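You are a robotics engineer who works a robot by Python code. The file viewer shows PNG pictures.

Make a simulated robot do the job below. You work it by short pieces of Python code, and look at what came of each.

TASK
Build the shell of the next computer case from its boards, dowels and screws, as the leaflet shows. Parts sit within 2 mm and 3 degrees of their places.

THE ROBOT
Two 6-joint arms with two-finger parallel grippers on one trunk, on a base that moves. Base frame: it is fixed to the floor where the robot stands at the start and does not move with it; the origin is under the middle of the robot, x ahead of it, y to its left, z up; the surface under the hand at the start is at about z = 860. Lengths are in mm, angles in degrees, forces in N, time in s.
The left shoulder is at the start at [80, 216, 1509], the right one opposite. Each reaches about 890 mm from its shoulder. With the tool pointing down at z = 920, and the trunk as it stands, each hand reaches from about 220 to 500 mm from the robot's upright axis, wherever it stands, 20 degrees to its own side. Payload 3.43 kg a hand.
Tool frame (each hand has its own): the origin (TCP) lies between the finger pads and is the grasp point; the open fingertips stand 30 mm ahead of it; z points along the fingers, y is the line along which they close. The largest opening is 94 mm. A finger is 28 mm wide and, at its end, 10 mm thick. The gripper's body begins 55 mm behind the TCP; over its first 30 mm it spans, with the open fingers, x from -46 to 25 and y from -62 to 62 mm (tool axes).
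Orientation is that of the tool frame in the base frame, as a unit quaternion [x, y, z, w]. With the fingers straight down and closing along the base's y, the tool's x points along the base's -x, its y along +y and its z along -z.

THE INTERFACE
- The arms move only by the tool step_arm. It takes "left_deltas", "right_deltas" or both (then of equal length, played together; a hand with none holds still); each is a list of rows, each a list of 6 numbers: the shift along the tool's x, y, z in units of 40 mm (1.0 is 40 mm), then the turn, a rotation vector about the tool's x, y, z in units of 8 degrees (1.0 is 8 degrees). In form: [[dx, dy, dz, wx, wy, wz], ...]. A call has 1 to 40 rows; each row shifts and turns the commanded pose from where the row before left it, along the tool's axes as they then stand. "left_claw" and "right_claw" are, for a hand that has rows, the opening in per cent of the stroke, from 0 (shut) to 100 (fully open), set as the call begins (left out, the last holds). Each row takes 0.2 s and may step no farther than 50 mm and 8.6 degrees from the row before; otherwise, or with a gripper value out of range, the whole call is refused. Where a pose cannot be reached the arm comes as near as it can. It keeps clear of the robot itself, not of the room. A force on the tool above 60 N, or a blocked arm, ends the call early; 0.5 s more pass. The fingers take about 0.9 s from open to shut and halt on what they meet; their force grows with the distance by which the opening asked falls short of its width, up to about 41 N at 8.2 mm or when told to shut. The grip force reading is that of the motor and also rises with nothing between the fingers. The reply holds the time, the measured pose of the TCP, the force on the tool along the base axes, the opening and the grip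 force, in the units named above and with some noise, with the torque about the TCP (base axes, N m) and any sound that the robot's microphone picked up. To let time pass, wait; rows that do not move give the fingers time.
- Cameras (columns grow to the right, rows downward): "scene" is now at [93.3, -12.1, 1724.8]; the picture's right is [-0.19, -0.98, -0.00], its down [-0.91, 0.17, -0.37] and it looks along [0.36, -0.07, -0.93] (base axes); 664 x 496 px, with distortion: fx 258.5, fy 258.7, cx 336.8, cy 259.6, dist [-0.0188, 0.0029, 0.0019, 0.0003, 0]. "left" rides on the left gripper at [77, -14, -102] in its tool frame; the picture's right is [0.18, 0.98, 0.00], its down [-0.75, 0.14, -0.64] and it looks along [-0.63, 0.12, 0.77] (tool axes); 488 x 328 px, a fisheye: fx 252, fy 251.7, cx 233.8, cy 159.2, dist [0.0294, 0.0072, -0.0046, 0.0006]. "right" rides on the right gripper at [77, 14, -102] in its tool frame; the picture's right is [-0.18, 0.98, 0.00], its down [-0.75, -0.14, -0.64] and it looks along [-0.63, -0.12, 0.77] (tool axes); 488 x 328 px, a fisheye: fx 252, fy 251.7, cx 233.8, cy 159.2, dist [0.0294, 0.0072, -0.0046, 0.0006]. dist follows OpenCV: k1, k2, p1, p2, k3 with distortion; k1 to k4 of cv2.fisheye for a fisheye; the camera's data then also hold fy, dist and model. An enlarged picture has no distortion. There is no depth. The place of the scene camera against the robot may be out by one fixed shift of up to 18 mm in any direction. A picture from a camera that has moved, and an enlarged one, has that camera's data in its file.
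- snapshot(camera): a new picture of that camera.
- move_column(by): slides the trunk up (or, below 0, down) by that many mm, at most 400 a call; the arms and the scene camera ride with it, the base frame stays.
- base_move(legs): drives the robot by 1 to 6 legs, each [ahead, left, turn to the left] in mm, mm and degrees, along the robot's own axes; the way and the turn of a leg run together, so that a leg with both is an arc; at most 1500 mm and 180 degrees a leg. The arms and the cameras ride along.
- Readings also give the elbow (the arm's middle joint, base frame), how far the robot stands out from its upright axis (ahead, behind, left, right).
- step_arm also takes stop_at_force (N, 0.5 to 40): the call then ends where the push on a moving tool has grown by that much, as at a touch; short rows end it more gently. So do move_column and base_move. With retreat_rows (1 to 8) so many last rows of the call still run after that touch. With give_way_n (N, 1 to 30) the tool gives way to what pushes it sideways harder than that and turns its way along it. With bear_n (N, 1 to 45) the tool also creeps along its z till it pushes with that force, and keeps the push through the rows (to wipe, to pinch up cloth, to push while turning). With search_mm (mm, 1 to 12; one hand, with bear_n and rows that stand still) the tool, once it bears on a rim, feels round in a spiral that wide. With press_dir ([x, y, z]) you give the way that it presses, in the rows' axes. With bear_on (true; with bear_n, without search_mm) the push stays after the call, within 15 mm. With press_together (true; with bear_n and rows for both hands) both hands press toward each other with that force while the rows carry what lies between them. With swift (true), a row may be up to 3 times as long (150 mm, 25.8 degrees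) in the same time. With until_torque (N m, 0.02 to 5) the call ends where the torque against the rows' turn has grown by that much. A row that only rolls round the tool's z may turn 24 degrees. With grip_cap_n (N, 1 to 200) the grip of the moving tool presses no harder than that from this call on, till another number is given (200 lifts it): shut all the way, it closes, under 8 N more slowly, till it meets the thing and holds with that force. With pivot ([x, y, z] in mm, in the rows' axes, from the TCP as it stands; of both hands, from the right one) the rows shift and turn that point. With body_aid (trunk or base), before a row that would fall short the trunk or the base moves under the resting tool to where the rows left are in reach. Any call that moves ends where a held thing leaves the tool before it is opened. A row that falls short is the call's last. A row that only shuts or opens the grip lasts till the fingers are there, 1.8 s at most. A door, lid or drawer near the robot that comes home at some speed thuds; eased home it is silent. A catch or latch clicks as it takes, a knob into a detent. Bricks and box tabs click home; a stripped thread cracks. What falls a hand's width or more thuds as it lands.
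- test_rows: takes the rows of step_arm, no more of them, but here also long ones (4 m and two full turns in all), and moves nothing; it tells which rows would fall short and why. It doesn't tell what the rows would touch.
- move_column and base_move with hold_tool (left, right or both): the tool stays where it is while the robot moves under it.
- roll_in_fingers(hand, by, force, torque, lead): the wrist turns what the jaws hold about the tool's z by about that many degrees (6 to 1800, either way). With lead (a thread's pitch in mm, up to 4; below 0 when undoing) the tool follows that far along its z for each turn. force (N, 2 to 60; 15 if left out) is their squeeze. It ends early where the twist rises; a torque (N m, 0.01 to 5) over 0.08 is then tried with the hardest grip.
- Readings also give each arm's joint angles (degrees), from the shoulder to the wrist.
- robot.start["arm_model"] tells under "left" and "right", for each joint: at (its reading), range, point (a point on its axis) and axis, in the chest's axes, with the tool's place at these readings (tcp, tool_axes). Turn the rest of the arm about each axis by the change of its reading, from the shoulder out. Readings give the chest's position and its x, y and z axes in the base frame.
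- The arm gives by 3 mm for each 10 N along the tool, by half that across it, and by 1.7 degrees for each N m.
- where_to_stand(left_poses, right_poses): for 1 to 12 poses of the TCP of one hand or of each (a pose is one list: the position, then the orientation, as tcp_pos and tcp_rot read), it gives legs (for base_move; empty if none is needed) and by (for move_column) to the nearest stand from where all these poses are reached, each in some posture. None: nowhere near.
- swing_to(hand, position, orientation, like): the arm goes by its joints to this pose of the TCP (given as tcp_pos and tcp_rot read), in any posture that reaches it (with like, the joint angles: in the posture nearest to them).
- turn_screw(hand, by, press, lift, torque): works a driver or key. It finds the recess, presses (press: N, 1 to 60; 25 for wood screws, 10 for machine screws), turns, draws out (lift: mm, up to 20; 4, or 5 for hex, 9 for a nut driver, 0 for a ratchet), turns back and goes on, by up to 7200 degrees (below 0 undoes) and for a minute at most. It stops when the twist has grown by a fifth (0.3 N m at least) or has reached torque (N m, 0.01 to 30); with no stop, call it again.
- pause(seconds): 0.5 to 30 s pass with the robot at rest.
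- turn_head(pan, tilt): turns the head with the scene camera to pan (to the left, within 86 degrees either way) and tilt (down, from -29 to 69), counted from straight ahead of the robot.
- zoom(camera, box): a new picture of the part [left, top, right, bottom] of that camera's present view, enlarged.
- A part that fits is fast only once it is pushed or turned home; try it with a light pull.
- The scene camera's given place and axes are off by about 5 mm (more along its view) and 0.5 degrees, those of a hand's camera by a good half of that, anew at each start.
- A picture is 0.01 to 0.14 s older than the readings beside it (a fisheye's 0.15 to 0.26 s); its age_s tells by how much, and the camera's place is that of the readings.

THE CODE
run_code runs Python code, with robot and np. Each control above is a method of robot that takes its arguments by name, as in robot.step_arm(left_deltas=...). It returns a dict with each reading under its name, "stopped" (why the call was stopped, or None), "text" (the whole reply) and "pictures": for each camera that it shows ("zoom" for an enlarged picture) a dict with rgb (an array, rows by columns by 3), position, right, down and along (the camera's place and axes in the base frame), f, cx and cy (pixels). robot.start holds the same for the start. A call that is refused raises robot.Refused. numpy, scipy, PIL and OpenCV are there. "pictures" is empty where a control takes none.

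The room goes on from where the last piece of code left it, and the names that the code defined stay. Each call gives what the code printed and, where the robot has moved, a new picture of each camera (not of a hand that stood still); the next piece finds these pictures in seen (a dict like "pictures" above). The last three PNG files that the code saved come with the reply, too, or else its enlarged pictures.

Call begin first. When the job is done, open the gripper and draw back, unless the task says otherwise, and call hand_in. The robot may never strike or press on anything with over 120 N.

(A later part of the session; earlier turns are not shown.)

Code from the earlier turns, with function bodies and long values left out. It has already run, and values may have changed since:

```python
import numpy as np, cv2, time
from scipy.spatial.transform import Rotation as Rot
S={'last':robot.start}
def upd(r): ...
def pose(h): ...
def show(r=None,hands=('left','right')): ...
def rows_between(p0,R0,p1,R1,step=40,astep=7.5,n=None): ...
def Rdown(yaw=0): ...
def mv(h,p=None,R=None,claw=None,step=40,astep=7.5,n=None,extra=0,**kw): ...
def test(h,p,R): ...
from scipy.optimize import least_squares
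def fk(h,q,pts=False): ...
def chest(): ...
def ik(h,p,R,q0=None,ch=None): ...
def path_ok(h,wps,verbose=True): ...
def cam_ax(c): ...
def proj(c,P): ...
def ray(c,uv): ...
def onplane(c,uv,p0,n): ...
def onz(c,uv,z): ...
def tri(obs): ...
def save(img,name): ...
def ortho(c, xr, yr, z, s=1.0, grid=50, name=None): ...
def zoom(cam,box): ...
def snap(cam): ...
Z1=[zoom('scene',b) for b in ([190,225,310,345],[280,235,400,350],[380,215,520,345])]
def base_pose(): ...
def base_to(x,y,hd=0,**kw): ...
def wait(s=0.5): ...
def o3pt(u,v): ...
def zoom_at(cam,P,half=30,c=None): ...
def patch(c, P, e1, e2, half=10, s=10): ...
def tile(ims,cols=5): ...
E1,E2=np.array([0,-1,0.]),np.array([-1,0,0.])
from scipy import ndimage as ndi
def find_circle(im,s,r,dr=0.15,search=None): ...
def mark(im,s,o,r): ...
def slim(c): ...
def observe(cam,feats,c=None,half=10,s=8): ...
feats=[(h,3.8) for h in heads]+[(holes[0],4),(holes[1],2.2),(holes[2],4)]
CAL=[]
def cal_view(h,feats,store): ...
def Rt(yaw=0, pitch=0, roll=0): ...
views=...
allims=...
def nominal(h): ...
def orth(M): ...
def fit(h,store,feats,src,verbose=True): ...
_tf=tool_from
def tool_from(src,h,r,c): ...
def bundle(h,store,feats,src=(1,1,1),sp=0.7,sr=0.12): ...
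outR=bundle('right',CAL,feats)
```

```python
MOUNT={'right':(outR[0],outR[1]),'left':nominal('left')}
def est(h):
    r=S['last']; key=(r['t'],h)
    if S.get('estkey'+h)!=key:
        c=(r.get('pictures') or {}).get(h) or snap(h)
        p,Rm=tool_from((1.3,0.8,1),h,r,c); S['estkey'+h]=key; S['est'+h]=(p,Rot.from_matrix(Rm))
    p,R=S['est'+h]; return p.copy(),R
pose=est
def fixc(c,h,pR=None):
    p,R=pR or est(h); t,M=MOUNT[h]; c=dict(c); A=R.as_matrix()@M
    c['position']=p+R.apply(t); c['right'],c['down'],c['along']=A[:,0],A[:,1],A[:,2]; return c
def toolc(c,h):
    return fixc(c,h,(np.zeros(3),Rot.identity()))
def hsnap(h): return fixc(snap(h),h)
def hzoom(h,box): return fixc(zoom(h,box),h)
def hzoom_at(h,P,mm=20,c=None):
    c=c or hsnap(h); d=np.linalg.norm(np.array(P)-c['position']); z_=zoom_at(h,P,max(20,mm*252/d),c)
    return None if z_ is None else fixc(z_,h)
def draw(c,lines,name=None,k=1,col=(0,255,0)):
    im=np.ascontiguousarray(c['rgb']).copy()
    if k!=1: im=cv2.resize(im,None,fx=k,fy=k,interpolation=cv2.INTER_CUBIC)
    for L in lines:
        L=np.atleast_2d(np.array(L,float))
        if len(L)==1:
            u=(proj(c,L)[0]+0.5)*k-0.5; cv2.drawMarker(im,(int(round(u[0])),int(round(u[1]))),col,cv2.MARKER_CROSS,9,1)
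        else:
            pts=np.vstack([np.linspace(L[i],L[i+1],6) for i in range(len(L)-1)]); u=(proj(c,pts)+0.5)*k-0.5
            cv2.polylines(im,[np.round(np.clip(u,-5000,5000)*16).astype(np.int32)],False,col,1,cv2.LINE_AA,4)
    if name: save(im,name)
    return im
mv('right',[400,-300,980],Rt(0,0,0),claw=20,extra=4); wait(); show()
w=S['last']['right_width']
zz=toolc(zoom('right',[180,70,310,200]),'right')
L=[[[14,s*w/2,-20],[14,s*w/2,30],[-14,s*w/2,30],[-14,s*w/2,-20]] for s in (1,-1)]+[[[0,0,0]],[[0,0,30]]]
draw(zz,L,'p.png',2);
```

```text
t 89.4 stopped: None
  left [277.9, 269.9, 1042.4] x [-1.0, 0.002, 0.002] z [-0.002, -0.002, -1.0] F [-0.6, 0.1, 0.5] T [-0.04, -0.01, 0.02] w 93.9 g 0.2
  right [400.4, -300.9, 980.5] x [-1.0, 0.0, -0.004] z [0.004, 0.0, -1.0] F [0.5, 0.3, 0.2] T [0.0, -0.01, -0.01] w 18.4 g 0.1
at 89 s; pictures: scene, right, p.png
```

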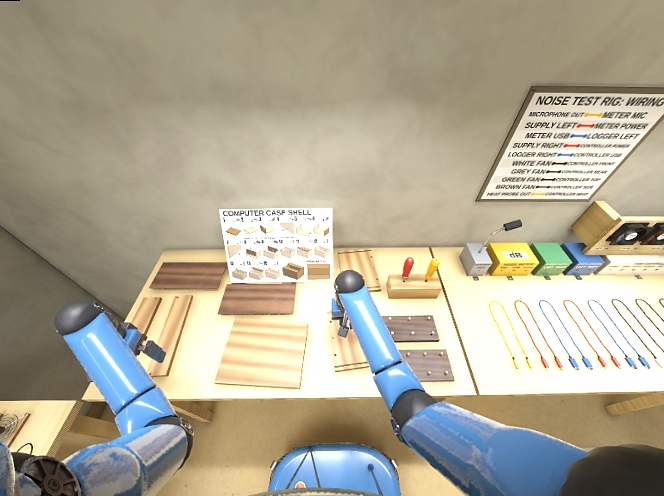

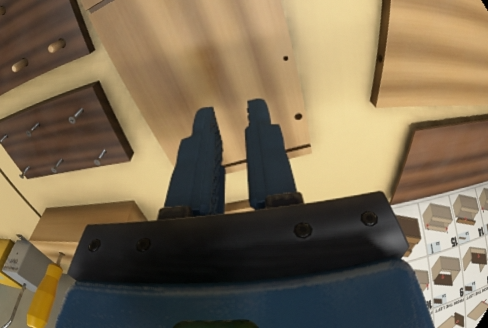

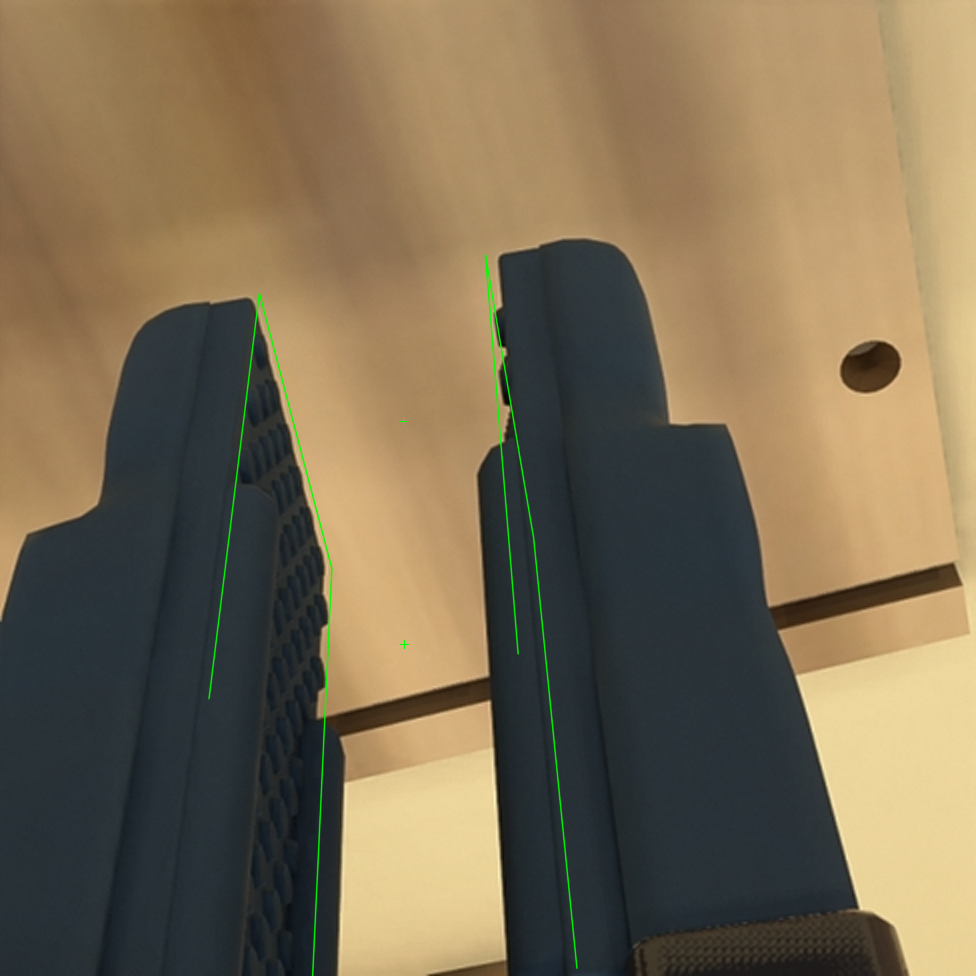

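```python
def rect(c,O,e1,e2,ar,br,s=4,grid=10,name=None,lab=None):
    """rectified view of a plane: picture right = e1 (a), picture up = e2 (b)"""
    a=np.arange(ar[0],ar[1],1/s); b=np.arange(br[1],br[0],-1/s); A,B=np.meshgrid(a,b)
    X=np.array(O,float)+A.reshape(-1,1)*np.array(e1,float)+B.reshape(-1,1)*np.array(e2,float)
    uv=np.clip(proj(c,X),-100,5000).astype(np.float32)
    im=cv2.remap(np.ascontiguousarray(c['rgb']),uv[:,0].reshape(A.shape),uv[:,1].reshape(A.shape),cv2.INTER_CUBIC)
    if grid:
        ov=im.copy(); lab=lab or grid*max(1,int(np.ceil(36/(grid*s))))
        for x in np.arange(np.ceil(ar[0]/grid)*grid,ar[1],grid):
            u=int(round((x-ar[0])*s)); cv2.line(ov,(u,0),(u,im.shape[0]),(0,120,255),1)
        for y in np.arange(np.ceil(br[0]/grid)*grid,br[1],grid):
            v=int(round((br[1]-y)*s)); cv2.line(ov,(0,v),(im.shape[1],v),(0,120,255),1)
        im=cv2.addWeighted(im,0.72,ov,0.28,0)
        for x in np.arange(np.ceil(ar[0]/lab)*lab,ar[1],lab): cv2.putText(im,'%g'%x,(int(round((x-ar[0])*s))+2,11),0,0.38,(255,0,0),1)
        for y in np.arange(np.ceil(br[0]/lab)*lab,br[1],lab): cv2.putText(im,'%g'%y,(2,int(round((br[1]-y)*s))-2),0,0.38,(255,0,0),1)
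    if name: save(im,name)
    return im
def zoom_pts(h,pts,m=6,c=None):
    c=c or (hsnap(h) if h!='scene' else ssnap()); u=proj(c,pts); H,W=c['rgb'].shape[:2]
    lo=u.min(0)-m;hi=u.max(0)+m; b=[max(0,lo[0]),max(0,lo[1]),min(W,hi[0]),min(H,hi[1])]
    return hzoom(h,b) if h!='scene' else szoom(b)
Fh=outR[2]; ex=(Fh[8]-Fh[6]); ex[2]=0; ex/=np.linalg.norm(ex); ey=np.cross([0,0,1],ex); O1=Fh[7].copy()
print(np.degrees(np.arctan2(ex[1],ex[0])))
v=[([470,-320,1040],Rt(0,-15,0))]
print(path_ok('right',v))
mv('right',[455,-320,1000],Rt(0,-12,0),claw=100,extra=3); wait()
zz=hzoom('right',[60,0,420,200]); save(zz['rgb'],'a.png')
rect(zz,O1,ex,ey,(-130,130),(-160,25),3.5,10,'p.png');
```

```text
7.452711502240864
  wp [ 470. -320. 1040.] q [ -15.01   36.49    0.     59.96    4.13 -110.9    16.  ] worst 4.1
4.099724400063437
at 92 s; pictures: scene, right, a.png, p.png
```

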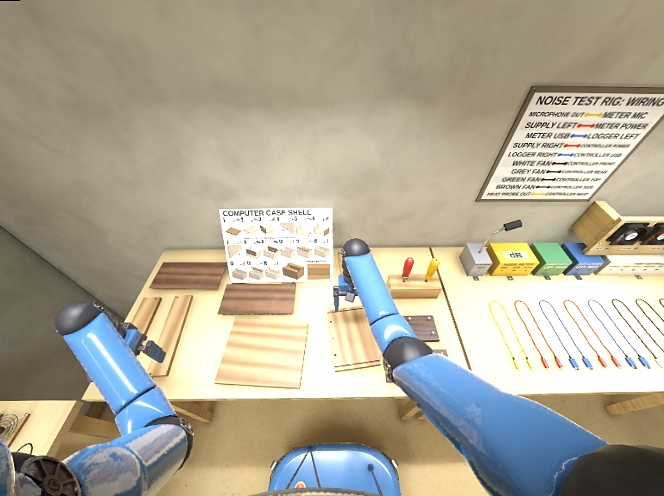

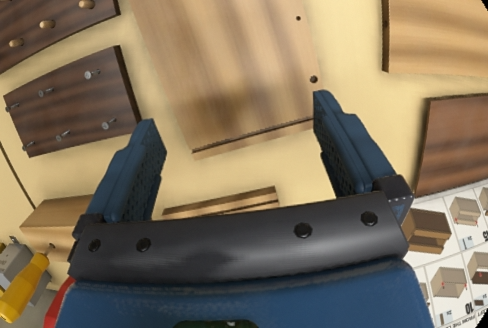

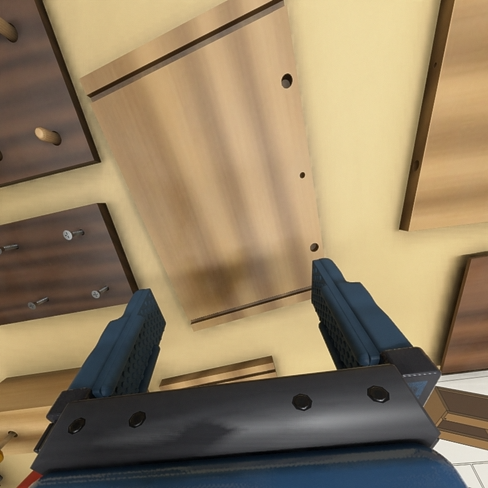

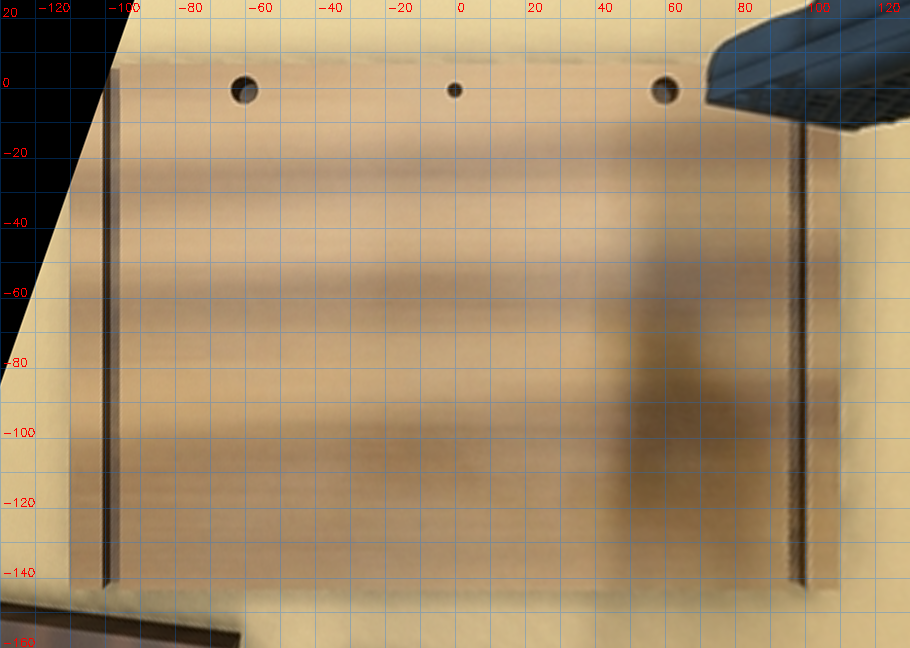

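```python
v=[([380,-200,960],Rt(60,20,0)),([350,-190,925],Rt(88,35,0)),([380,-150,960],Rt(40,35,0)),([410,-70,925],Rt(20,45,0))]
print(path_ok('right',v))
mv('right',*v[0]);mv('right',*v[1]);wait()
cB=hzoom('right',[100,40,380,230]); save(cB['rgb'],'a.png')
mv('right',*v[2]);mv('right',*v[3]);wait()
cP=hzoom('right',[140,20,340,160]); save(cP['rgb'],'b.png'); show()
```

```text
wp [ 380. -200.  960.] q [-29.25  10.3    0.    85.33  10.28 -78.41 -31.28] worst 12.0
  wp [ 350. -190.  925.] q [-23.34   8.04   0.    77.49  33.03 -71.99 -71.31] worst 12.0
  wp [ 380. -150.  960.] q [-37.64   6.13   0.    86.23   1.6  -57.35  -2.78] worst 12.0
  wp [410. -70. 925.] q [-49.51  19.42   0.    57.32 -32.51 -40.42  47.7 ] worst 12.0
11.993317380429417
t 99.2 stopped: None
  left [278.2, 270.3, 1043.1] x [-1.0, 0.002, 0.002] z [-0.002, -0.002, -1.0] F [-0.3, -0.6, 0.1] T [-0.01, 0.01, 0.02] w 93.9 g 0.0
  right [411.8, -70.0, 925.9] x [-0.669, -0.248, -0.7] z [0.656, 0.246, -0.714] F [-0.2, -0.6, -0.5] T [-0.02, 0.01, 0.01] w 94.0 g 0.0
at 99 s; pictures: scene, right, a.png, b.png
```

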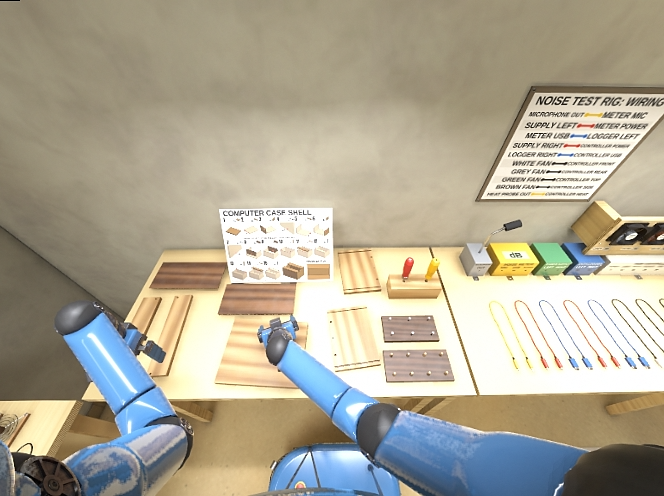

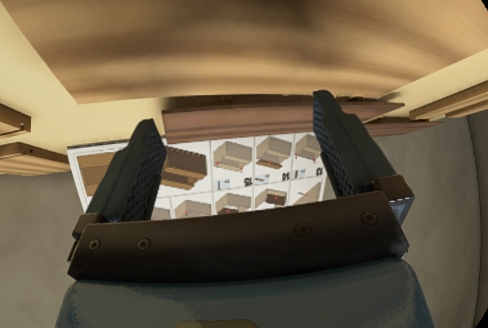

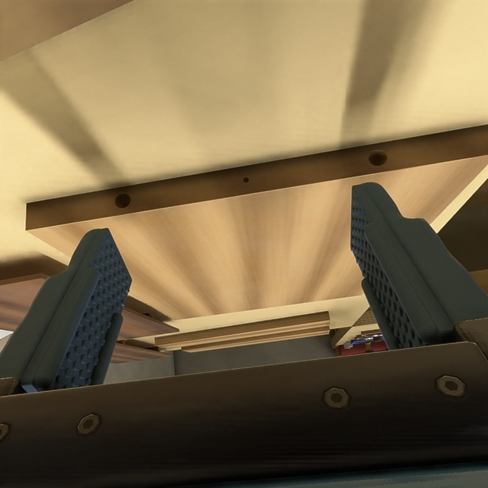

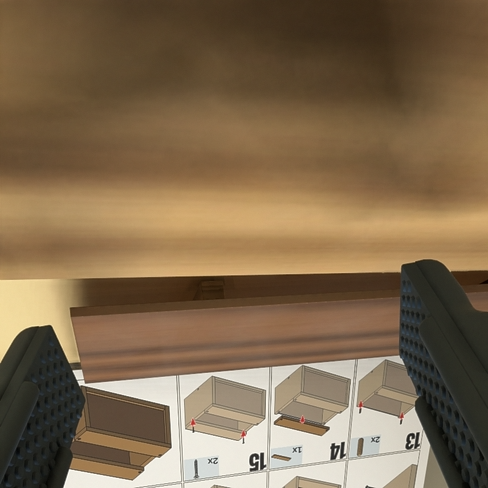

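```python
v=[([380,-150,960],Rt(20,30,0)),([250,-400,980],Rt(0,0,0)),([200,-650,980],Rt(0,0,0))]
print(path_ok('right',v))
for a in v: mv('right',*a)
wait()
c=snap('scene'); zz=zoom('scene',[325,300,405,375]); zz2=zoom('scene',[375,305,450,365])
ims=[];sob=[]
for k,F in enumerate(Fh):
    q=zz2 if k<6 else zz
    G=F+np.array([8,16,0]); im=patch(q,G,E1,E2,18,5); o,rr,sc,res=find_circle(im,5,feats[k][1],0.1); ims.append(mark(im,5,o,rr))
    sob.append((F,slim(q),proj(q,G+o[0]*E1+o[1]*E2)[0])); print(k,G+o[0]*E1+o[1]*E2-F,round(rr,2),round(sc,3))
save(tile(ims),'p.png')
```

```text
wp [ 380. -150.  960.] q [-42.74   9.48   0.    83.5  -12.26 -65.42  25.14] worst 49.6
  wp [ 250. -400.  980.] q [ -13.84  -11.83    0.    115.27    0.03 -103.42   13.86] worst 11.6
  wp [ 200. -650.  980.] q [  39.62  -10.58    0.    114.13    0.03 -103.56  -39.61] worst 11.4
11.438525270275349
0 [ 5.66 13.4   0.  ] 3.98 0.079
1 [ 6.48 12.52  0.  ] 3.99 0.079
2 [ 7.3  11.62  0.  ] 3.96 0.079
3 [ 6.35 14.1   0.  ] 3.95 0.079
4 [ 7.15 13.21  0.  ] 3.93 0.079
5 [ 8.03 12.33  0.  ] 3.93 0.079
6 [ 2.25 15.4   0.  ] 4.0 0.078
7 [ 2.94 16.27  0.  ] 2.14 0.079
8 [ 3.7  17.08  0.  ] 3.97 0.078
at 105 s; pictures: scene, right, p.png
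```

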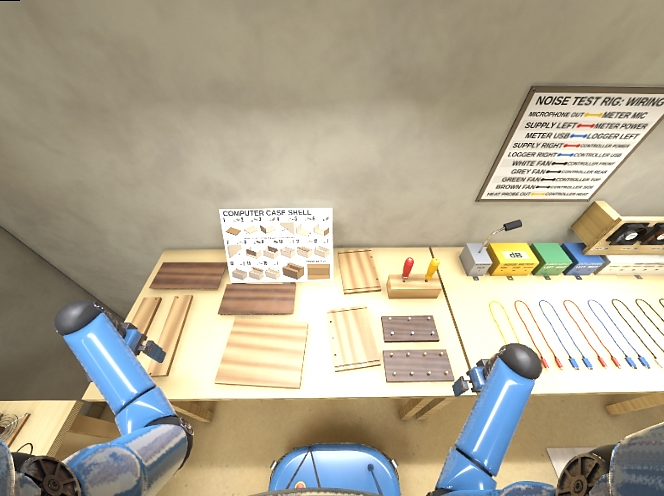

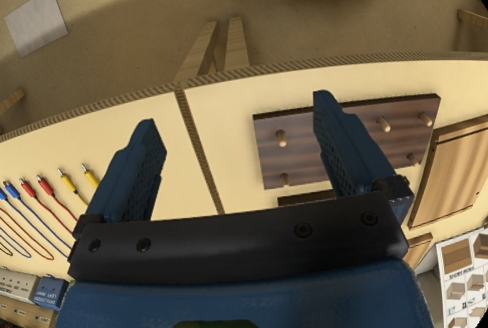

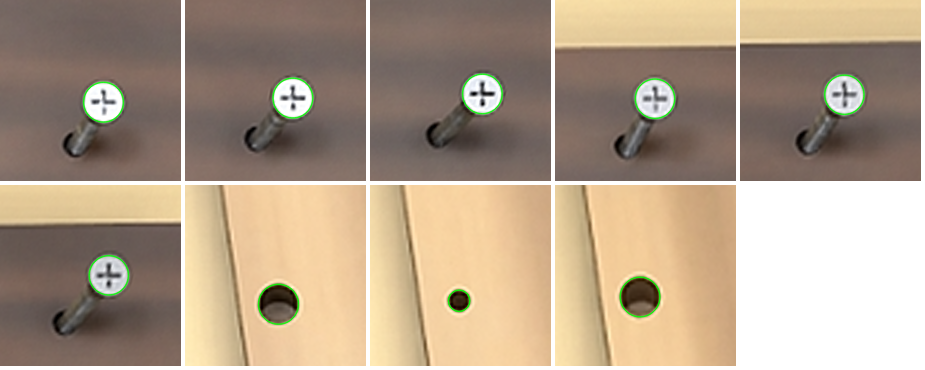

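```python
q=Z1[2]; ims=[]
for k,F in enumerate(Fh):
    G=F+np.array([8,14,0]); im=patch(q,G,E1,E2,18,5); o,rr,sc,res=find_circle(im,5,feats[k][1],0.1); ims.append(mark(im,5,o,rr))
    if sc>0.05: sob.append((F,slim(q),proj(q,G+o[0]*E1+o[1]*E2)[0]))
    print(k,G+o[0]*E1+o[1]*E2-F,round(rr,2),round(sc,3))
def sfix_(c,x,hd=0):
    c=dict(c); A=orth(cam_ax(c).T)@Rot.from_rotvec(np.radians(x[3:])).as_matrix()
    c['position']=np.array(c['position'])+Rot.from_euler('z',hd,degrees=True).apply(x[:3]); c['right'],c['down'],c['along']=A[:,0],A[:,1],A[:,2]; return c
def sres(x):
    o=[]
    for F,c,uv in sob:
        cc=sfix_(c,x); o.append(np.cross(F-cc['position'],ray(cc,uv)[0])/0.4)
    return np.r_[np.ravel(o),x[:3]/12,x[3:]/0.5]
s=least_squares(sres,np.zeros(6)); SX=s.x; print(SX,np.abs(s.fun[:-6]*0.4).max())
def sfix(c): return sfix_(c,SX,base_pose()[2])
def ssnap(): return sfix(snap('scene'))
def szoom(b): return sfix(zoom('scene',b))
EX,EY,EZ=np.eye(3)
def top(c,xr,yr,z,s=2,grid=20,name=None):
    # up = +x, right = -y ; labels across are -y
    return rect(c,[0,0,z],-EY,EX,(-yr[1],-yr[0]),xr,s,grid,name)
a=zoom_pts('scene',[[200,200,875],[650,200,875],[200,-200,875],[650,-200,875]],2); top(a,(180,650),(-200,210),875,2,20,'a.png')
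a=zoom_pts('scene',[[200,-200,875],[850,-200,875],[200,-680,875],[850,-680,875]],2); top(a,(180,840),(-680,-200),875,1.6,20,'b.png');
```

```text
0 [11.89 10.76  0.  ] 3.9 0.079
1 [12.74  9.73  0.  ] 3.92 0.079
2 [13.65  8.67  0.  ] 3.91 0.078
3 [12.52 11.49  0.  ] 3.84 0.078
4 [13.42 10.49  0.  ] 3.82 0.078
5 [14.41  9.51  0.  ] 3.86 0.077
6 [ 8.46 12.87  0.  ] 3.89 0.078
7 [ 9.11 13.83  0.  ] 2.0 0.077
8 [ 9.81 14.59  0.  ] 3.82 0.078
[  8.5  -12.48  -8.32  -0.45   0.39   0.56] 0.5603966490940024
at 105 s; pictures: a.png, b.png
```

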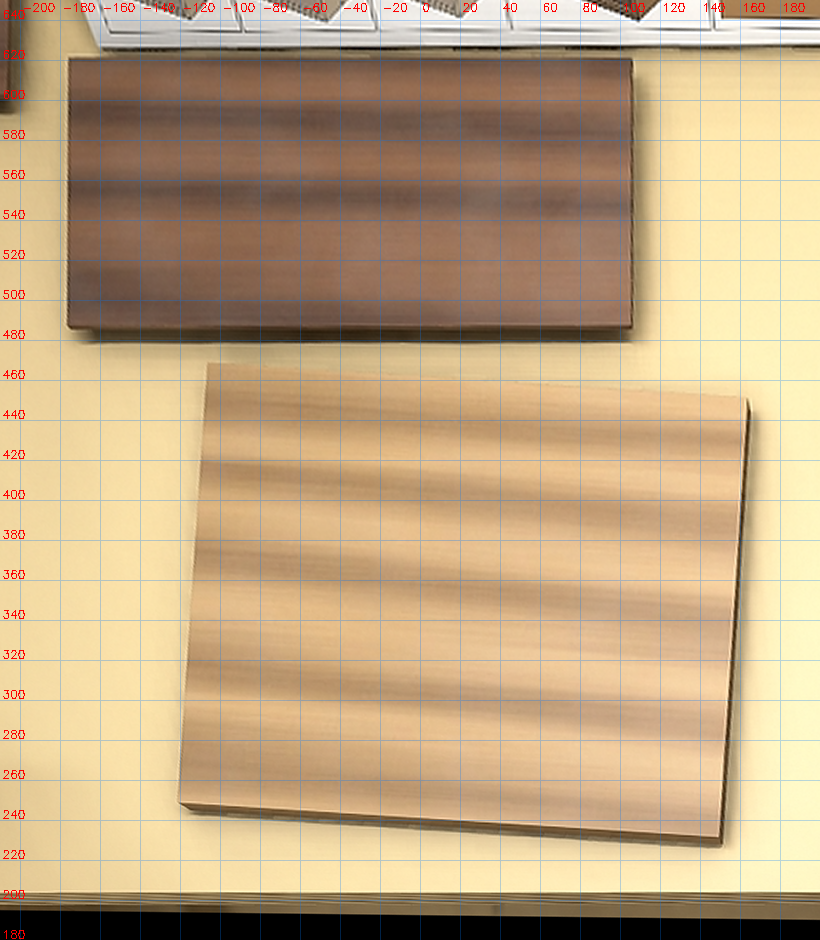

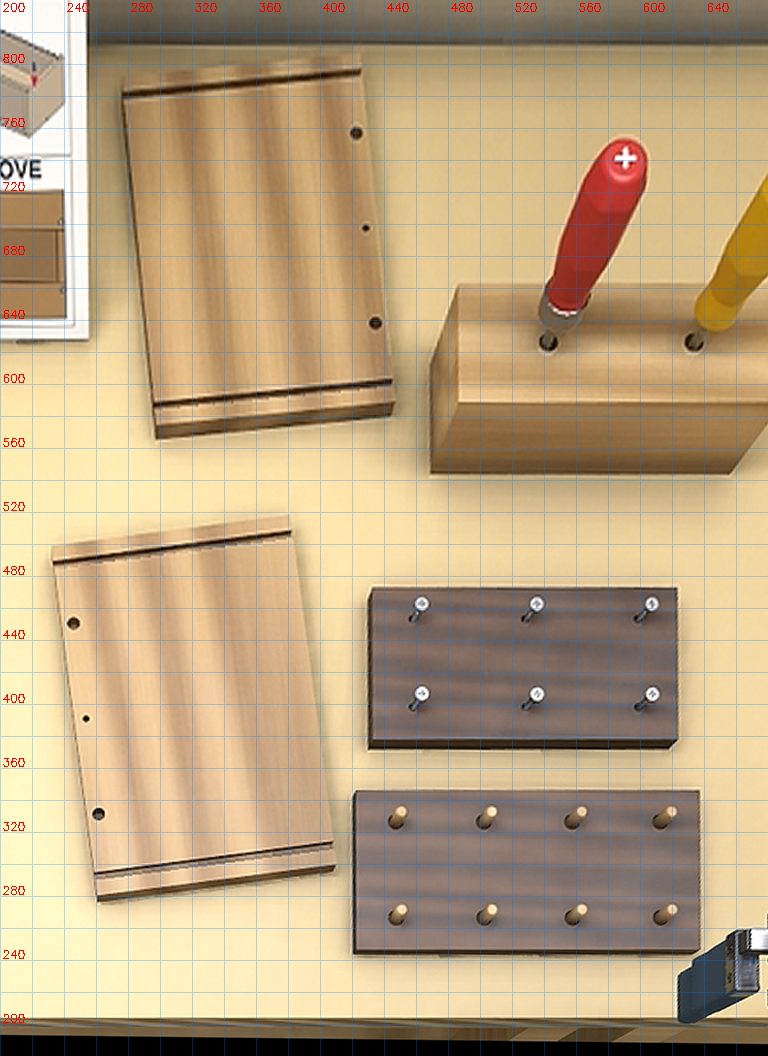

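```python
print(onplane(cP,[[71,308],[72,316],[400,287],[400,295],[196,283],[224,280],[196,300]],[487,0,0],EX))
a=zoom_pts('scene',[[486,-106,875],[520,-60,875]],10); 
print(tri([(cP,[72,316]),(a,proj(a,[486.5,-106,875])[0])]))
th=np.radians(-3.65); bx=np.array([np.cos(th),np.sin(th),0]); by=np.cross(EZ,bx)
Ob=np.array([341.3,-157,860])
rect(cB,Ob,bx,EZ,(-125,125),(-10,30),4,10,'p.png');
```

```text
[[ 487.   -106.48  874.01]
 [ 487.   -106.42  877.12]
 [ 487.     33.17  872.75]
 [ 487.     32.49  876.36]
 [ 487.    -57.5   866.56]
 [ 487.    -45.83  865.85]
 [ 487.    -58.41  873.56]]
(array([ 485.07, -106.43,  877.73]), [0.07, 0.07])
at 105 s; pictures: p.png
```

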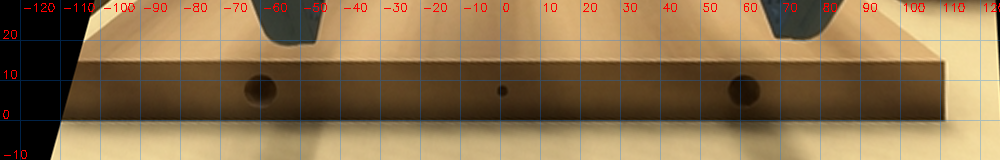

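```python
def mv2(tl,tr,cl=None,cr=None,step=40,astep=7.5,n=None,extra=0,**kw):
    (pl,Rl),(pr,Rr)=pose('left'),pose('right')
    if n is None:
        n=max(len(rows_between(pl,Rl,np.array(tl[0],float),tl[1],step,astep)),len(rows_between(pr,Rr,np.array(tr[0],float),tr[1],step,astep)))
    a=dict(left_deltas=rows_between(pl,Rl,np.array(tl[0],float),tl[1],n=n)+[[0]*6]*extra,right_deltas=rows_between(pr,Rr,np.array(tr[0],float),tr[1],n=n)+[[0]*6]*extra)
    if cl is not None:a['left_claw']=cl
    if cr is not None:a['right_claw']=cr
    r=upd(robot.step_arm(**a,**kw))
    if r['stopped']: print('STOPPED',r['stopped'])
    return r
def extra_text(r):
    keys=('t:','left_','right_','trunk travel','robot x','stands out','chest ','head pan','left joints','right joints')
    return ' | '.join(l for l in r['text'].split('\n') if not l.startswith(keys))
def rel(h,d,n=None,step=40,claw=None,extra=0,**kw):
    p,R=pose(h); d=np.array(d,float); n=n or max(1,int(np.ceil(np.linalg.norm(d)/step)))
    row=[float(x) for x in R.inv().apply(d/n)/40]+[0,0,0]
    a={h+'_deltas':[row]*n+[[0]*6]*extra}
    if claw is not None: a[h+'_claw']=claw
    r=upd(robot.step_arm(**a,**kw)); t=extra_text(r)
    if r['stopped'] or t: print('  >',r['stopped'],t)
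    return r
def touch(h,d,f=3,step=1.5):
    n=min(40,max(1,int(np.ceil(np.linalg.norm(d)/step)))); return rel(h,d,n=n,stop_at_force=f)
def grip(h,claw,n=1,**kw):
    r=upd(robot.step_arm(**{h+'_deltas':[[0]*6]*n,h+'_claw':claw},**kw)); t=extra_text(r)
    print('  grip',h,r[h+'_width'],r[h+'_grasp_force'],r['stopped'] or '',t); return r
def force(h,s=0.6):
    r=wait(s); return np.array(r[h+'_mean force'])
base_to(-120,0)
Cb=np.array([349.9,-22,875]); thb=-3.65
def bpt(C,th,a,b,z=None):
    p=np.array(C,float)+Rot.from_euler('z',th,degrees=True).apply([a,b,0])
    if z is not None: p[2]=z
    return p
PL=bpt(Cb,thb,80,105,930);PR=bpt(Cb,thb,-80,-105,930)
print(path_ok('left',[(PL+[0,0,50],Rt()),(PL,Rt())]),path_ok('right',[(PR+[0,0,50],Rt()),(PR,Rt())]))
mv2((PL+[0,0,50],Rt()),(PR+[0,0,50],Rt()),0,0); mv2((PL-[0,0,15],Rt()),(PR-[0,0,15],Rt())); wait(); show()
for h in('left','right'):
    touch(h,[0,0,-16],3,1.0); F=force(h); print(h,pose(h)[0],F)
```

```text
base [-118.6    6.9   -0.2] [-121.6, 4.5, -0.0]
  wp [436.42  77.69 980.  ] q [-16.73  23.14   0.    72.45  -0.04 -95.62  16.94] worst 3.2
  wp [436.42  77.69 930.  ] q [-16.73  24.12   0.    61.9   -0.04 -86.05  16.94] worst 3.2
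  wp [ 263.38 -121.69  980.  ] q [ -16.27   -6.13    0.    109.9     0.05 -103.76   16.09] worst 11.2
  wp [ 263.38 -121.69  930.  ] q [-16.28  -6.49   0.   101.27   0.04 -94.77  16.09] worst 11.2
3.201800928136791 11.244261862158467
t 114.0 stopped: None
  left [437.6, 77.3, 912.1] x [-1.0, -0.006, -0.0] z [-0.0, 0.002, -1.0] F [0.1, -0.2, 0.1] T [0.02, 0.0, -0.02] w 0.0 g 23.6
  right [265.4, -123.6, 912.2] x [-1.0, 0.002, 0.002] z [-0.002, -0.002, -1.0] F [1.0, -0.7, 0.2] T [0.01, 0.03, 0.01] w 0.0 g 28.5
  > stopped in row 11 (left hand): the force on the tool changed by as much as was asked; the commanded pose now lies on the row's line, as far along as the tool got stopped in row 11 (left hand): the force on the tool changed by as much as was asked; the commanded pose now lies on the row's line, as far along as the tool got
left [438.5   77.01 904.36] [-0.19  0.42  0.98]
  > stopped in row 11 (right hand): the force on the tool changed by as much as was asked; the commanded pose now lies on the row's line, as far along as the tool got stopped in row 11 (right hand): the force on the tool changed by as much as was asked; the commanded pose now lies on the row's line, as far along as the tool got
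right [ 264.5  -122.23  905.19] [-0.66 -0.29  0.79]
at 121 s; pictures: scene, right, left
```

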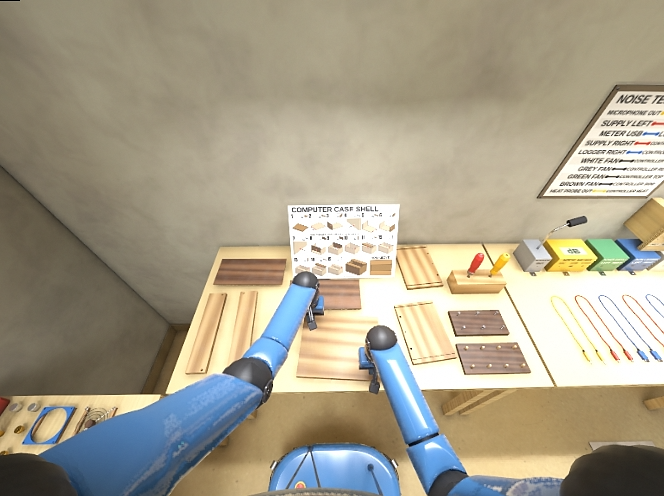

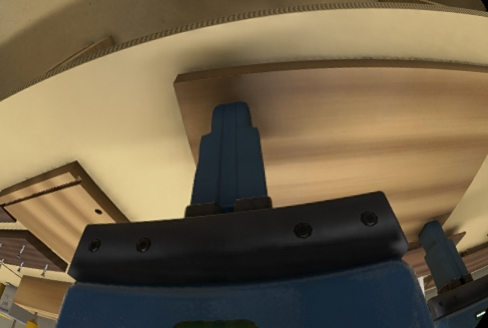

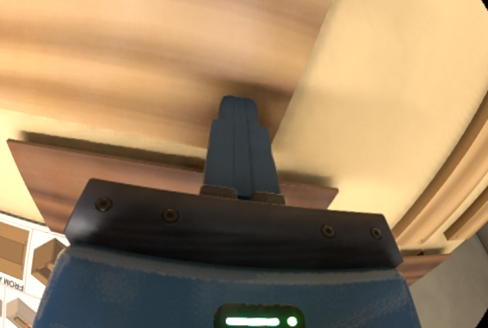

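```python
def extra_text(r):
    keys=('t:','left_','right_','trunk travel','robot x','stands out','chest ','head pan','left joints','right joints','stopped')
    return ' | '.join(l for l in r['text'].split('\n') if not l.startswith(keys))
def rigid_rows(h,C,d,dth,n):
    p,R=pose(h); rows=[]; C=np.array(C,float); pc,Rc=p,R
    for i in range(1,n+1):
        Q=Rot.from_euler('z',dth*i/n,degrees=True); pn=C+np.array(d,float)*i/n+Q.apply(p-C); Rn=Q*R
        rows+=rows_between(pc,Rc,pn,Rn,n=1); pc,Rc=pn,Rn
    return rows
def drag(hs,C,d,dth,n,**kw):
    a={h+'_deltas':rigid_rows(h,C,d,dth,n) for h in hs}
    t=robot.test_rows(**a)['text']
    if 'fall short' in t and 'no row' not in t.lower(): print('TEST',t); return None
    r=upd(robot.step_arm(**a,**kw)); print('drag',r['stopped'],extra_text(r)); return r
print(robot.test_rows(left_deltas=[[0,0,0.05,0,0,0]])['text'])
upd(robot.step_arm(left_deltas=[[0,0,1.3/40,0,0,0]]*2,right_deltas=[[0,0,1.3/40,0,0,0]]*2)); r=wait(); print(r['left_mean force'],r['right_mean force'])
drag(['left','right'],Cb,[-50,0,0],0,10); show()
r=wait(); print(r['left_mean force'],r['right_mean force'])
a=zoom_pts('scene',[[150,200,875],[500,200,875],[150,-280,875],[500,-280,875]],2); top(a,(140,500),(-280,180),875,2,20,'a.png');
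```

```text
every row is in reach
[-0.29, 0.66, 5.04] [-0.06, -0.95, 5.44]
drag None 
t 124.0 stopped: None
  left [389.9, 76.8, 904.4] x [-1.0, -0.004, -0.004] z [0.004, 0.002, -1.0] F [2.5, 1.6, 6.9] T [0.04, 0.06, -0.04] w 0.0 g 23.7
  right [215.9, -122.5, 904.2] x [-1.0, -0.0, -0.004] z [0.004, -0.002, -1.0] F [3.9, -3.7, 7.3] T [-0.09, -0.02, 0.03] w 0.0 g 28.7
[2.36, 1.92, 6.45] [3.36, -2.07, 6.92]
at 125 s; pictures: scene, right, left, a.png
```

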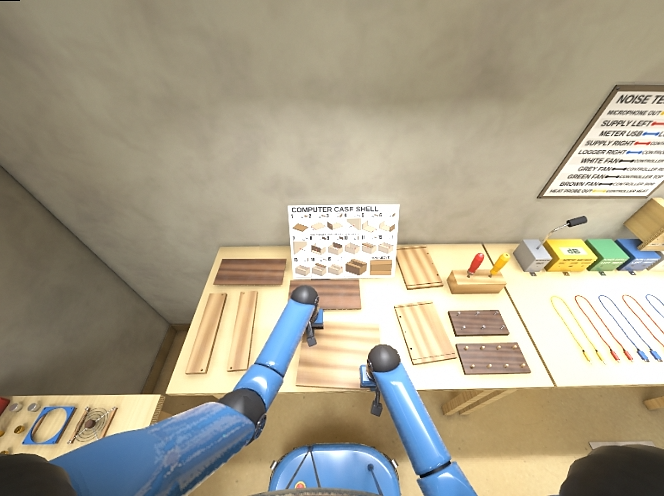

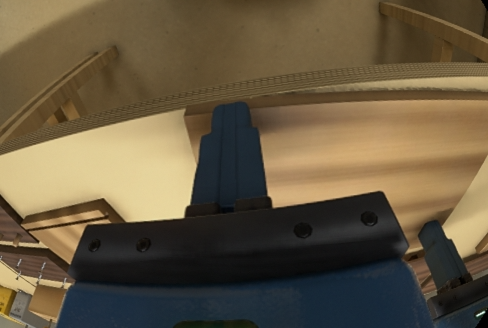

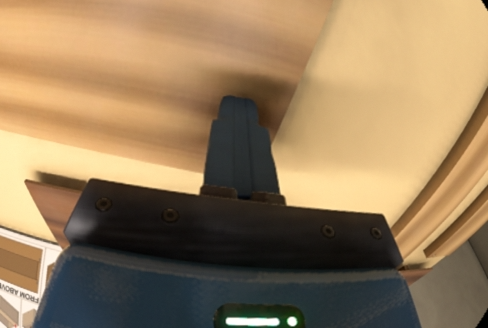

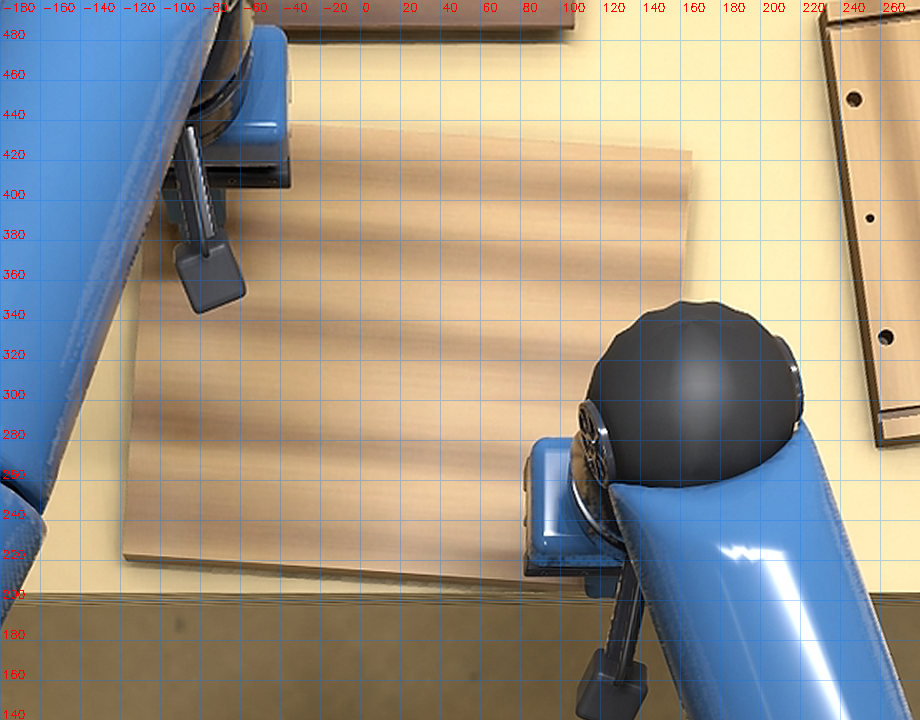

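```python
pl,Rl=pose('left');pr,Rr=pose('right')
mv2((pl+[0,0,40],Rl),(pr+[0,0,40],Rr)); mv2(([380,260,960],Rt()),([200,-300,960],Rt())); wait()
def rect_pts(C,th,a,b,z=None): return np.array([bpt(C,th,i*a/2,j*b/2,z) for i,j in((1,1),(1,-1),(-1,-1),(-1,1),(1,1))])
def edge_pts(c,A,B,nrm,rng=5,n=25,sig=0.35,pol=None):
    """edge points along A-B; searched along nrm; gives points and strengths"""
    A=np.array(A,float);B=np.array(B,float);nrm=np.array(nrm,float); out=[];st=[]
    g=np.ascontiguousarray(c['rgb']).astype(np.float32); ts=np.arange(-rng,rng+1e-6,0.1); u=(B-A)/np.linalg.norm(B-A); H,W=g.shape[:2]
    for f in np.linspace(0.05,0.95,n):
        P=A+(B-A)*f; X=P+ts[None,:,None]*nrm+np.linspace(-2,2,7)[:,None,None]*u
        uv=proj(c,X.reshape(-1,3))
        if uv.min()<1 or uv[:,0].max()>W-2 or uv[:,1].max()>H-2: continue
        pr_=np.stack([ndi.map_coordinates(g[...,k],[uv[:,1],uv[:,0]],order=1) for k in range(3)],-1).reshape(7,-1,3).mean(0)
        gr=ndi.gaussian_filter1d(pr_,sig/0.1,axis=0,order=1)
        m=np.linalg.norm(gr,axis=1) if pol is None else pol*gr.sum(1)/1.73
        j=m.argmax()
        if 0<j<len(ts)-1: out.append(P+ts[j]*nrm); st.append(m[j]*10)
    return np.array(out),np.array(st)
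def fit_rect(c,C,th,a,b,rng=6,edges=(0,1,2,3),sig=0.5):
    C=np.array(C,float)
    for it,rg in enumerate((rng,2.0)):
        P=rect_pts(C,th,a,b); D=[]
        for k in edges:
            nl=np.array([(1,0),(0,-1),(-1,0),(0,1)][k],float); nw=bpt([0,0,0],th,*nl)
            face=(np.array(c['position'])-(P[k]+P[k+1])/2)@nw>0
            pts,st=edge_pts(c,P[k],P[k+1],nw,rg,25,sig,pol=-1 if face else None)
            D+=[(p,nl,(a if k%2==0 else b)/2) for p,s_ in zip(pts,st) if s_>4]
        def f(x):
            Q=Rot.from_euler('z',-x[2],degrees=True); return np.array([Q.apply(p-[x[0],x[1],C[2]])[:2]@nl-d for p,nl,d in D])
        s=least_squares(f,[C[0],C[1],th],loss='cauchy',f_scale=0.5); C=np.array([s.x[0],s.x[1],C[2]]); th=s.x[2]
    print('rect',C,round(th,2),'n',len(D),'med',np.median(np.abs(s.fun)).round(2)); return C,th
def scene_rect(C,th,a,b,name='a.png',rng=6,**kw):
    c=zoom_pts('scene',rect_pts(C,th,a+50,b+50),2); C,th=fit_rect(c,C,th,a,b,rng,**kw); draw(c,[rect_pts(C,th,a,b)],name); return C,th
Cb,thb=scene_rect([324,-23,875],-3.5,220,270)
```

```text
rect [323.82 -23.54 875.  ] -3.88 n 100 med 0.32
at 128 s; pictures: scene, right, left, a.png
```

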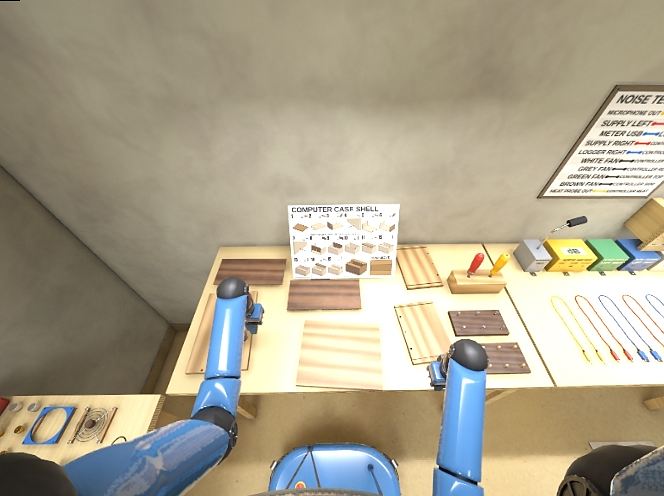

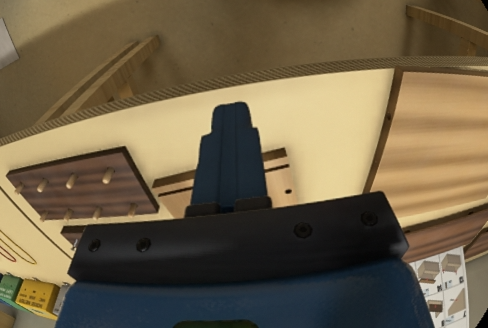

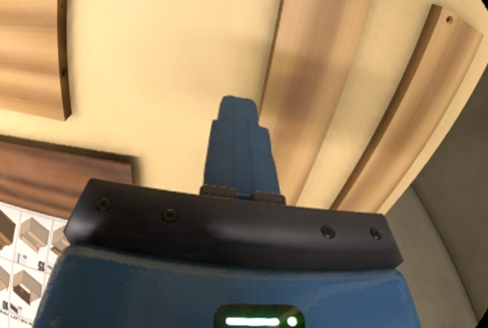

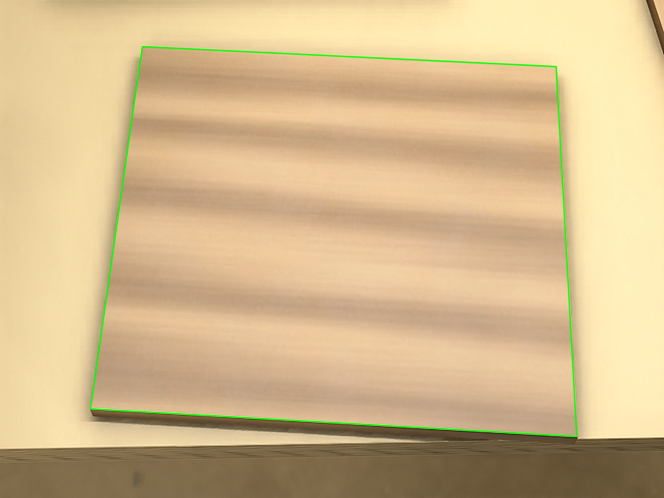

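```python
def cage_pose(C,th,a,b,i,j,clear,z,yawoff=0,w=40):
    corner=bpt(C,th,i*a/2,j*b/2,z); bis=bpt([0,0,0],th,i,j)/np.sqrt(2)
    yaw=th+(45 if i*j>0 else -45)+yawoff
    return corner+bis*(clear-(w/2-14)),Rt(yaw),bis
W40=40/94*100
pl,Rl,bl=cage_pose(Cb,thb,220,270,1,1,6,894); pr,Rr,br=cage_pose(Cb,thb,220,270,-1,-1,6,894)
up=np.array([0,0,45.])
print(path_ok('left',[(pl+up,Rl),(pl,Rl)]),path_ok('right',[(pr+up,Rr),(pr,Rr)]))
mv2((pl+up,Rl),(pr+up,Rr),W40,W40,extra=2)
r=mv2((pl,Rl),(pr,Rr),n=12,stop_at_force=4); show()
if not r['stopped']:
    r=mv2((pl-bl*5.5,Rl),(pr-br*5.5,Rr),n=6,stop_at_force=6); r=wait(); print(r['left_mean force'],r['right_mean force']); show()
```

```text
wp [442.69 103.71 939.  ] q [-13.46  23.7    0.    64.36  -0.01 -88.07  54.79] worst 18.7
  wp [442.69 103.71 894.  ] q [-13.45  25.98   0.    52.41  -0.01 -78.41  54.79] worst 18.7
  wp [ 204.95 -150.8   939.  ] q [-13.87 -16.44   0.   111.9    0.02 -95.46 -27.45] worst 16.6
  wp [ 204.95 -150.8   894.  ] q [-13.87 -15.8    0.   103.28   0.02 -87.48 -27.45] worst 16.6
18.734656524101354 16.62866519039798
t 132.9 stopped: None
  left [443.3, 103.5, 894.6] x [-0.753, -0.658, 0.001] z [-0.003, 0.001, -1.0] F [-0.2, 0.3, 0.2] T [0.01, 0.03, -0.02] w 39.9 g 0.1
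  right [206.3, -149.9, 894.0] x [-0.752, -0.659, 0.003] z [-0.001, -0.003, -1.0] F [0.0, 0.4, 0.7] T [-0.01, -0.02, -0.01] w 40.1 g 0.0
[2.02, 0.46, 0.39] [-0.64, -1.97, -0.34]
t 134.9 stopped: None
  left [438.3, 100.0, 893.9] x [-0.747, -0.665, -0.007] z [0.008, 0.001, -1.0] F [3.0, 0.3, 0.9] T [0.03, -0.06, 0.04] w 40.1 g 1.2
  right [208.1, -147.9, 893.2] x [-0.76, -0.649, -0.002] z [0.005, -0.002, -1.0] F [-1.2, -2.2, -1.2] T [-0.06, 0.01, -0.07] w 40.0 g 0.5
at 135 s; pictures: scene, right, left
```

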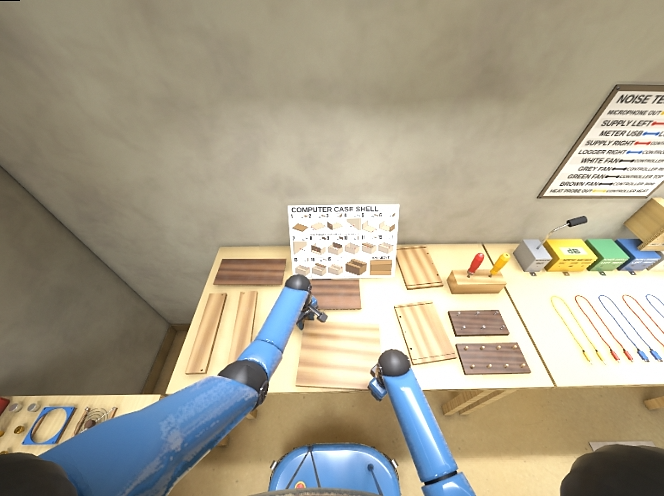

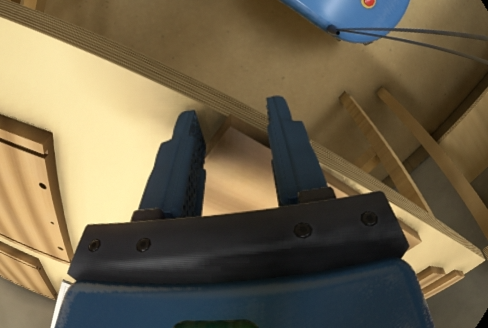

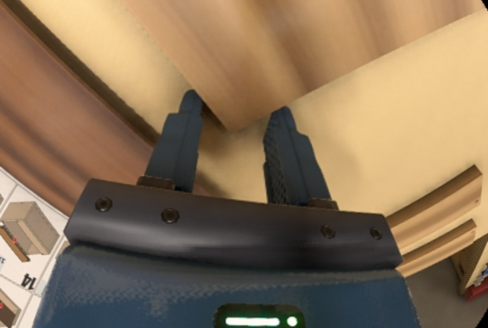

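```python
def drag(hs,C,d,dth,n,**kw):
    a={h+'_deltas':rigid_rows(h,C,d,dth,n) for h in hs}
    t=robot.test_rows(**a)['text']
    if 'every row is in reach' not in t: print('TEST',t); return None
    r=upd(robot.step_arm(**a,**kw)); print('drag',r['stopped'],extra_text(r)); return r
r=drag(['left','right'],Cb,[302-Cb[0],-5-Cb[1],0],0,6); show()
if r and not r['stopped']:
    Cb=np.array([302,-5,875.]); r=drag(['left','right'],Cb,[0,0,0],45,14); show()
```

```text
drag None 
t 136.5 stopped: None
  left [415.8, 117.5, 893.2] x [-0.747, -0.665, -0.007] z [0.008, 0.001, -1.0] F [2.4, 1.2, 2.0] T [0.0, 0.02, 0.02] w 40.1 g 1.2
  right [185.6, -129.6, 892.0] x [-0.76, -0.649, -0.002] z [0.005, -0.002, -1.0] F [0.3, -2.0, 0.4] T [-0.09, -0.04, -0.09] w 40.1 g 1.3
drag None 
t 139.9 stopped: None
  left [295.2, 165.7, 895.1] x [-0.064, -0.998, -0.006] z [0.003, 0.006, -1.0] F [0.4, -0.1, 0.1] T [-0.02, 0.01, 0.0] w 39.9 g 0.1
  right [307.8, -174.7, 892.8] x [-0.072, -0.997, -0.001] z [0.001, 0.001, -1.0] F [-1.7, 0.1, 0.0] T [-0.04, 0.02, 0.02] w 40.0 g 0.4
at 140 s; pictures: scene, right, left
```

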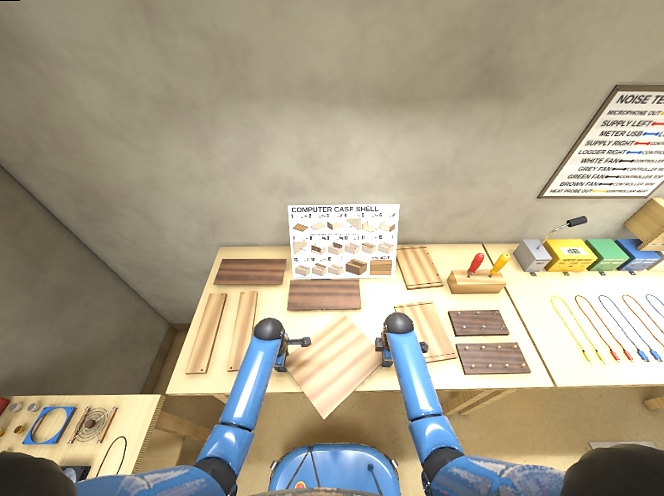

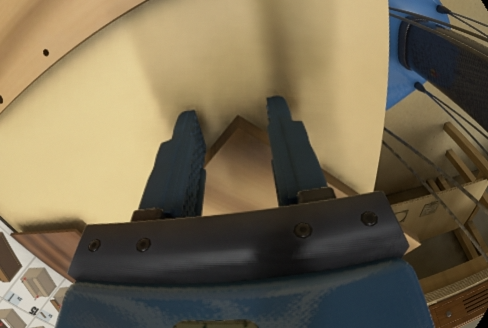

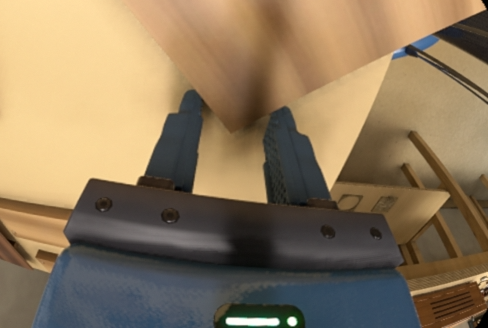

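```python
r=drag(['left','right'],Cb,[14,0,0],49.2,15); show()
def release_cage(hs,C,back=5,up=50):
    tg={}
    for h in hs:
        p,R=pose(h); d=p-np.array(C); d[2]=0; tg[h]=(p+d/np.linalg.norm(d)*back,R)
    mv2(tg['left'],tg['right'],n=2); mv2((tg['left'][0]+[0,0,up],tg['left'][1]),(tg['right'][0]+[0,0,up],tg['right'][1]),n=3)
if r and not r['stopped']:
    release_cage(['left','right'],[316,-5,875])
    mv2(([250,280,970],Rt(0)),([330,-330,970],Rt(0)),100,100); wait()
    Cb,thb=scene_rect([316,-5,875],90,220,270)
```

```text
drag None 
t 143.3 stopped: None
  left [181.9, 102.1, 893.4] x [0.719, -0.695, -0.007] z [-0.004, 0.006, -1.0] F [-0.5, 1.9, 0.3] T [0.08, 0.04, 0.01] w 40.3 g 1.0
  right [447.3, -111.6, 892.7] x [0.71, -0.704, 0.003] z [0.001, -0.003, -1.0] F [0.7, -3.1, 0.0] T [-0.06, -0.01, 0.03] w 40.0 g 0.6
rect [311.48  -3.64 875.  ] 89.38 n 100 med 0.24
at 151 s; pictures: scene, right, left, a.png
```

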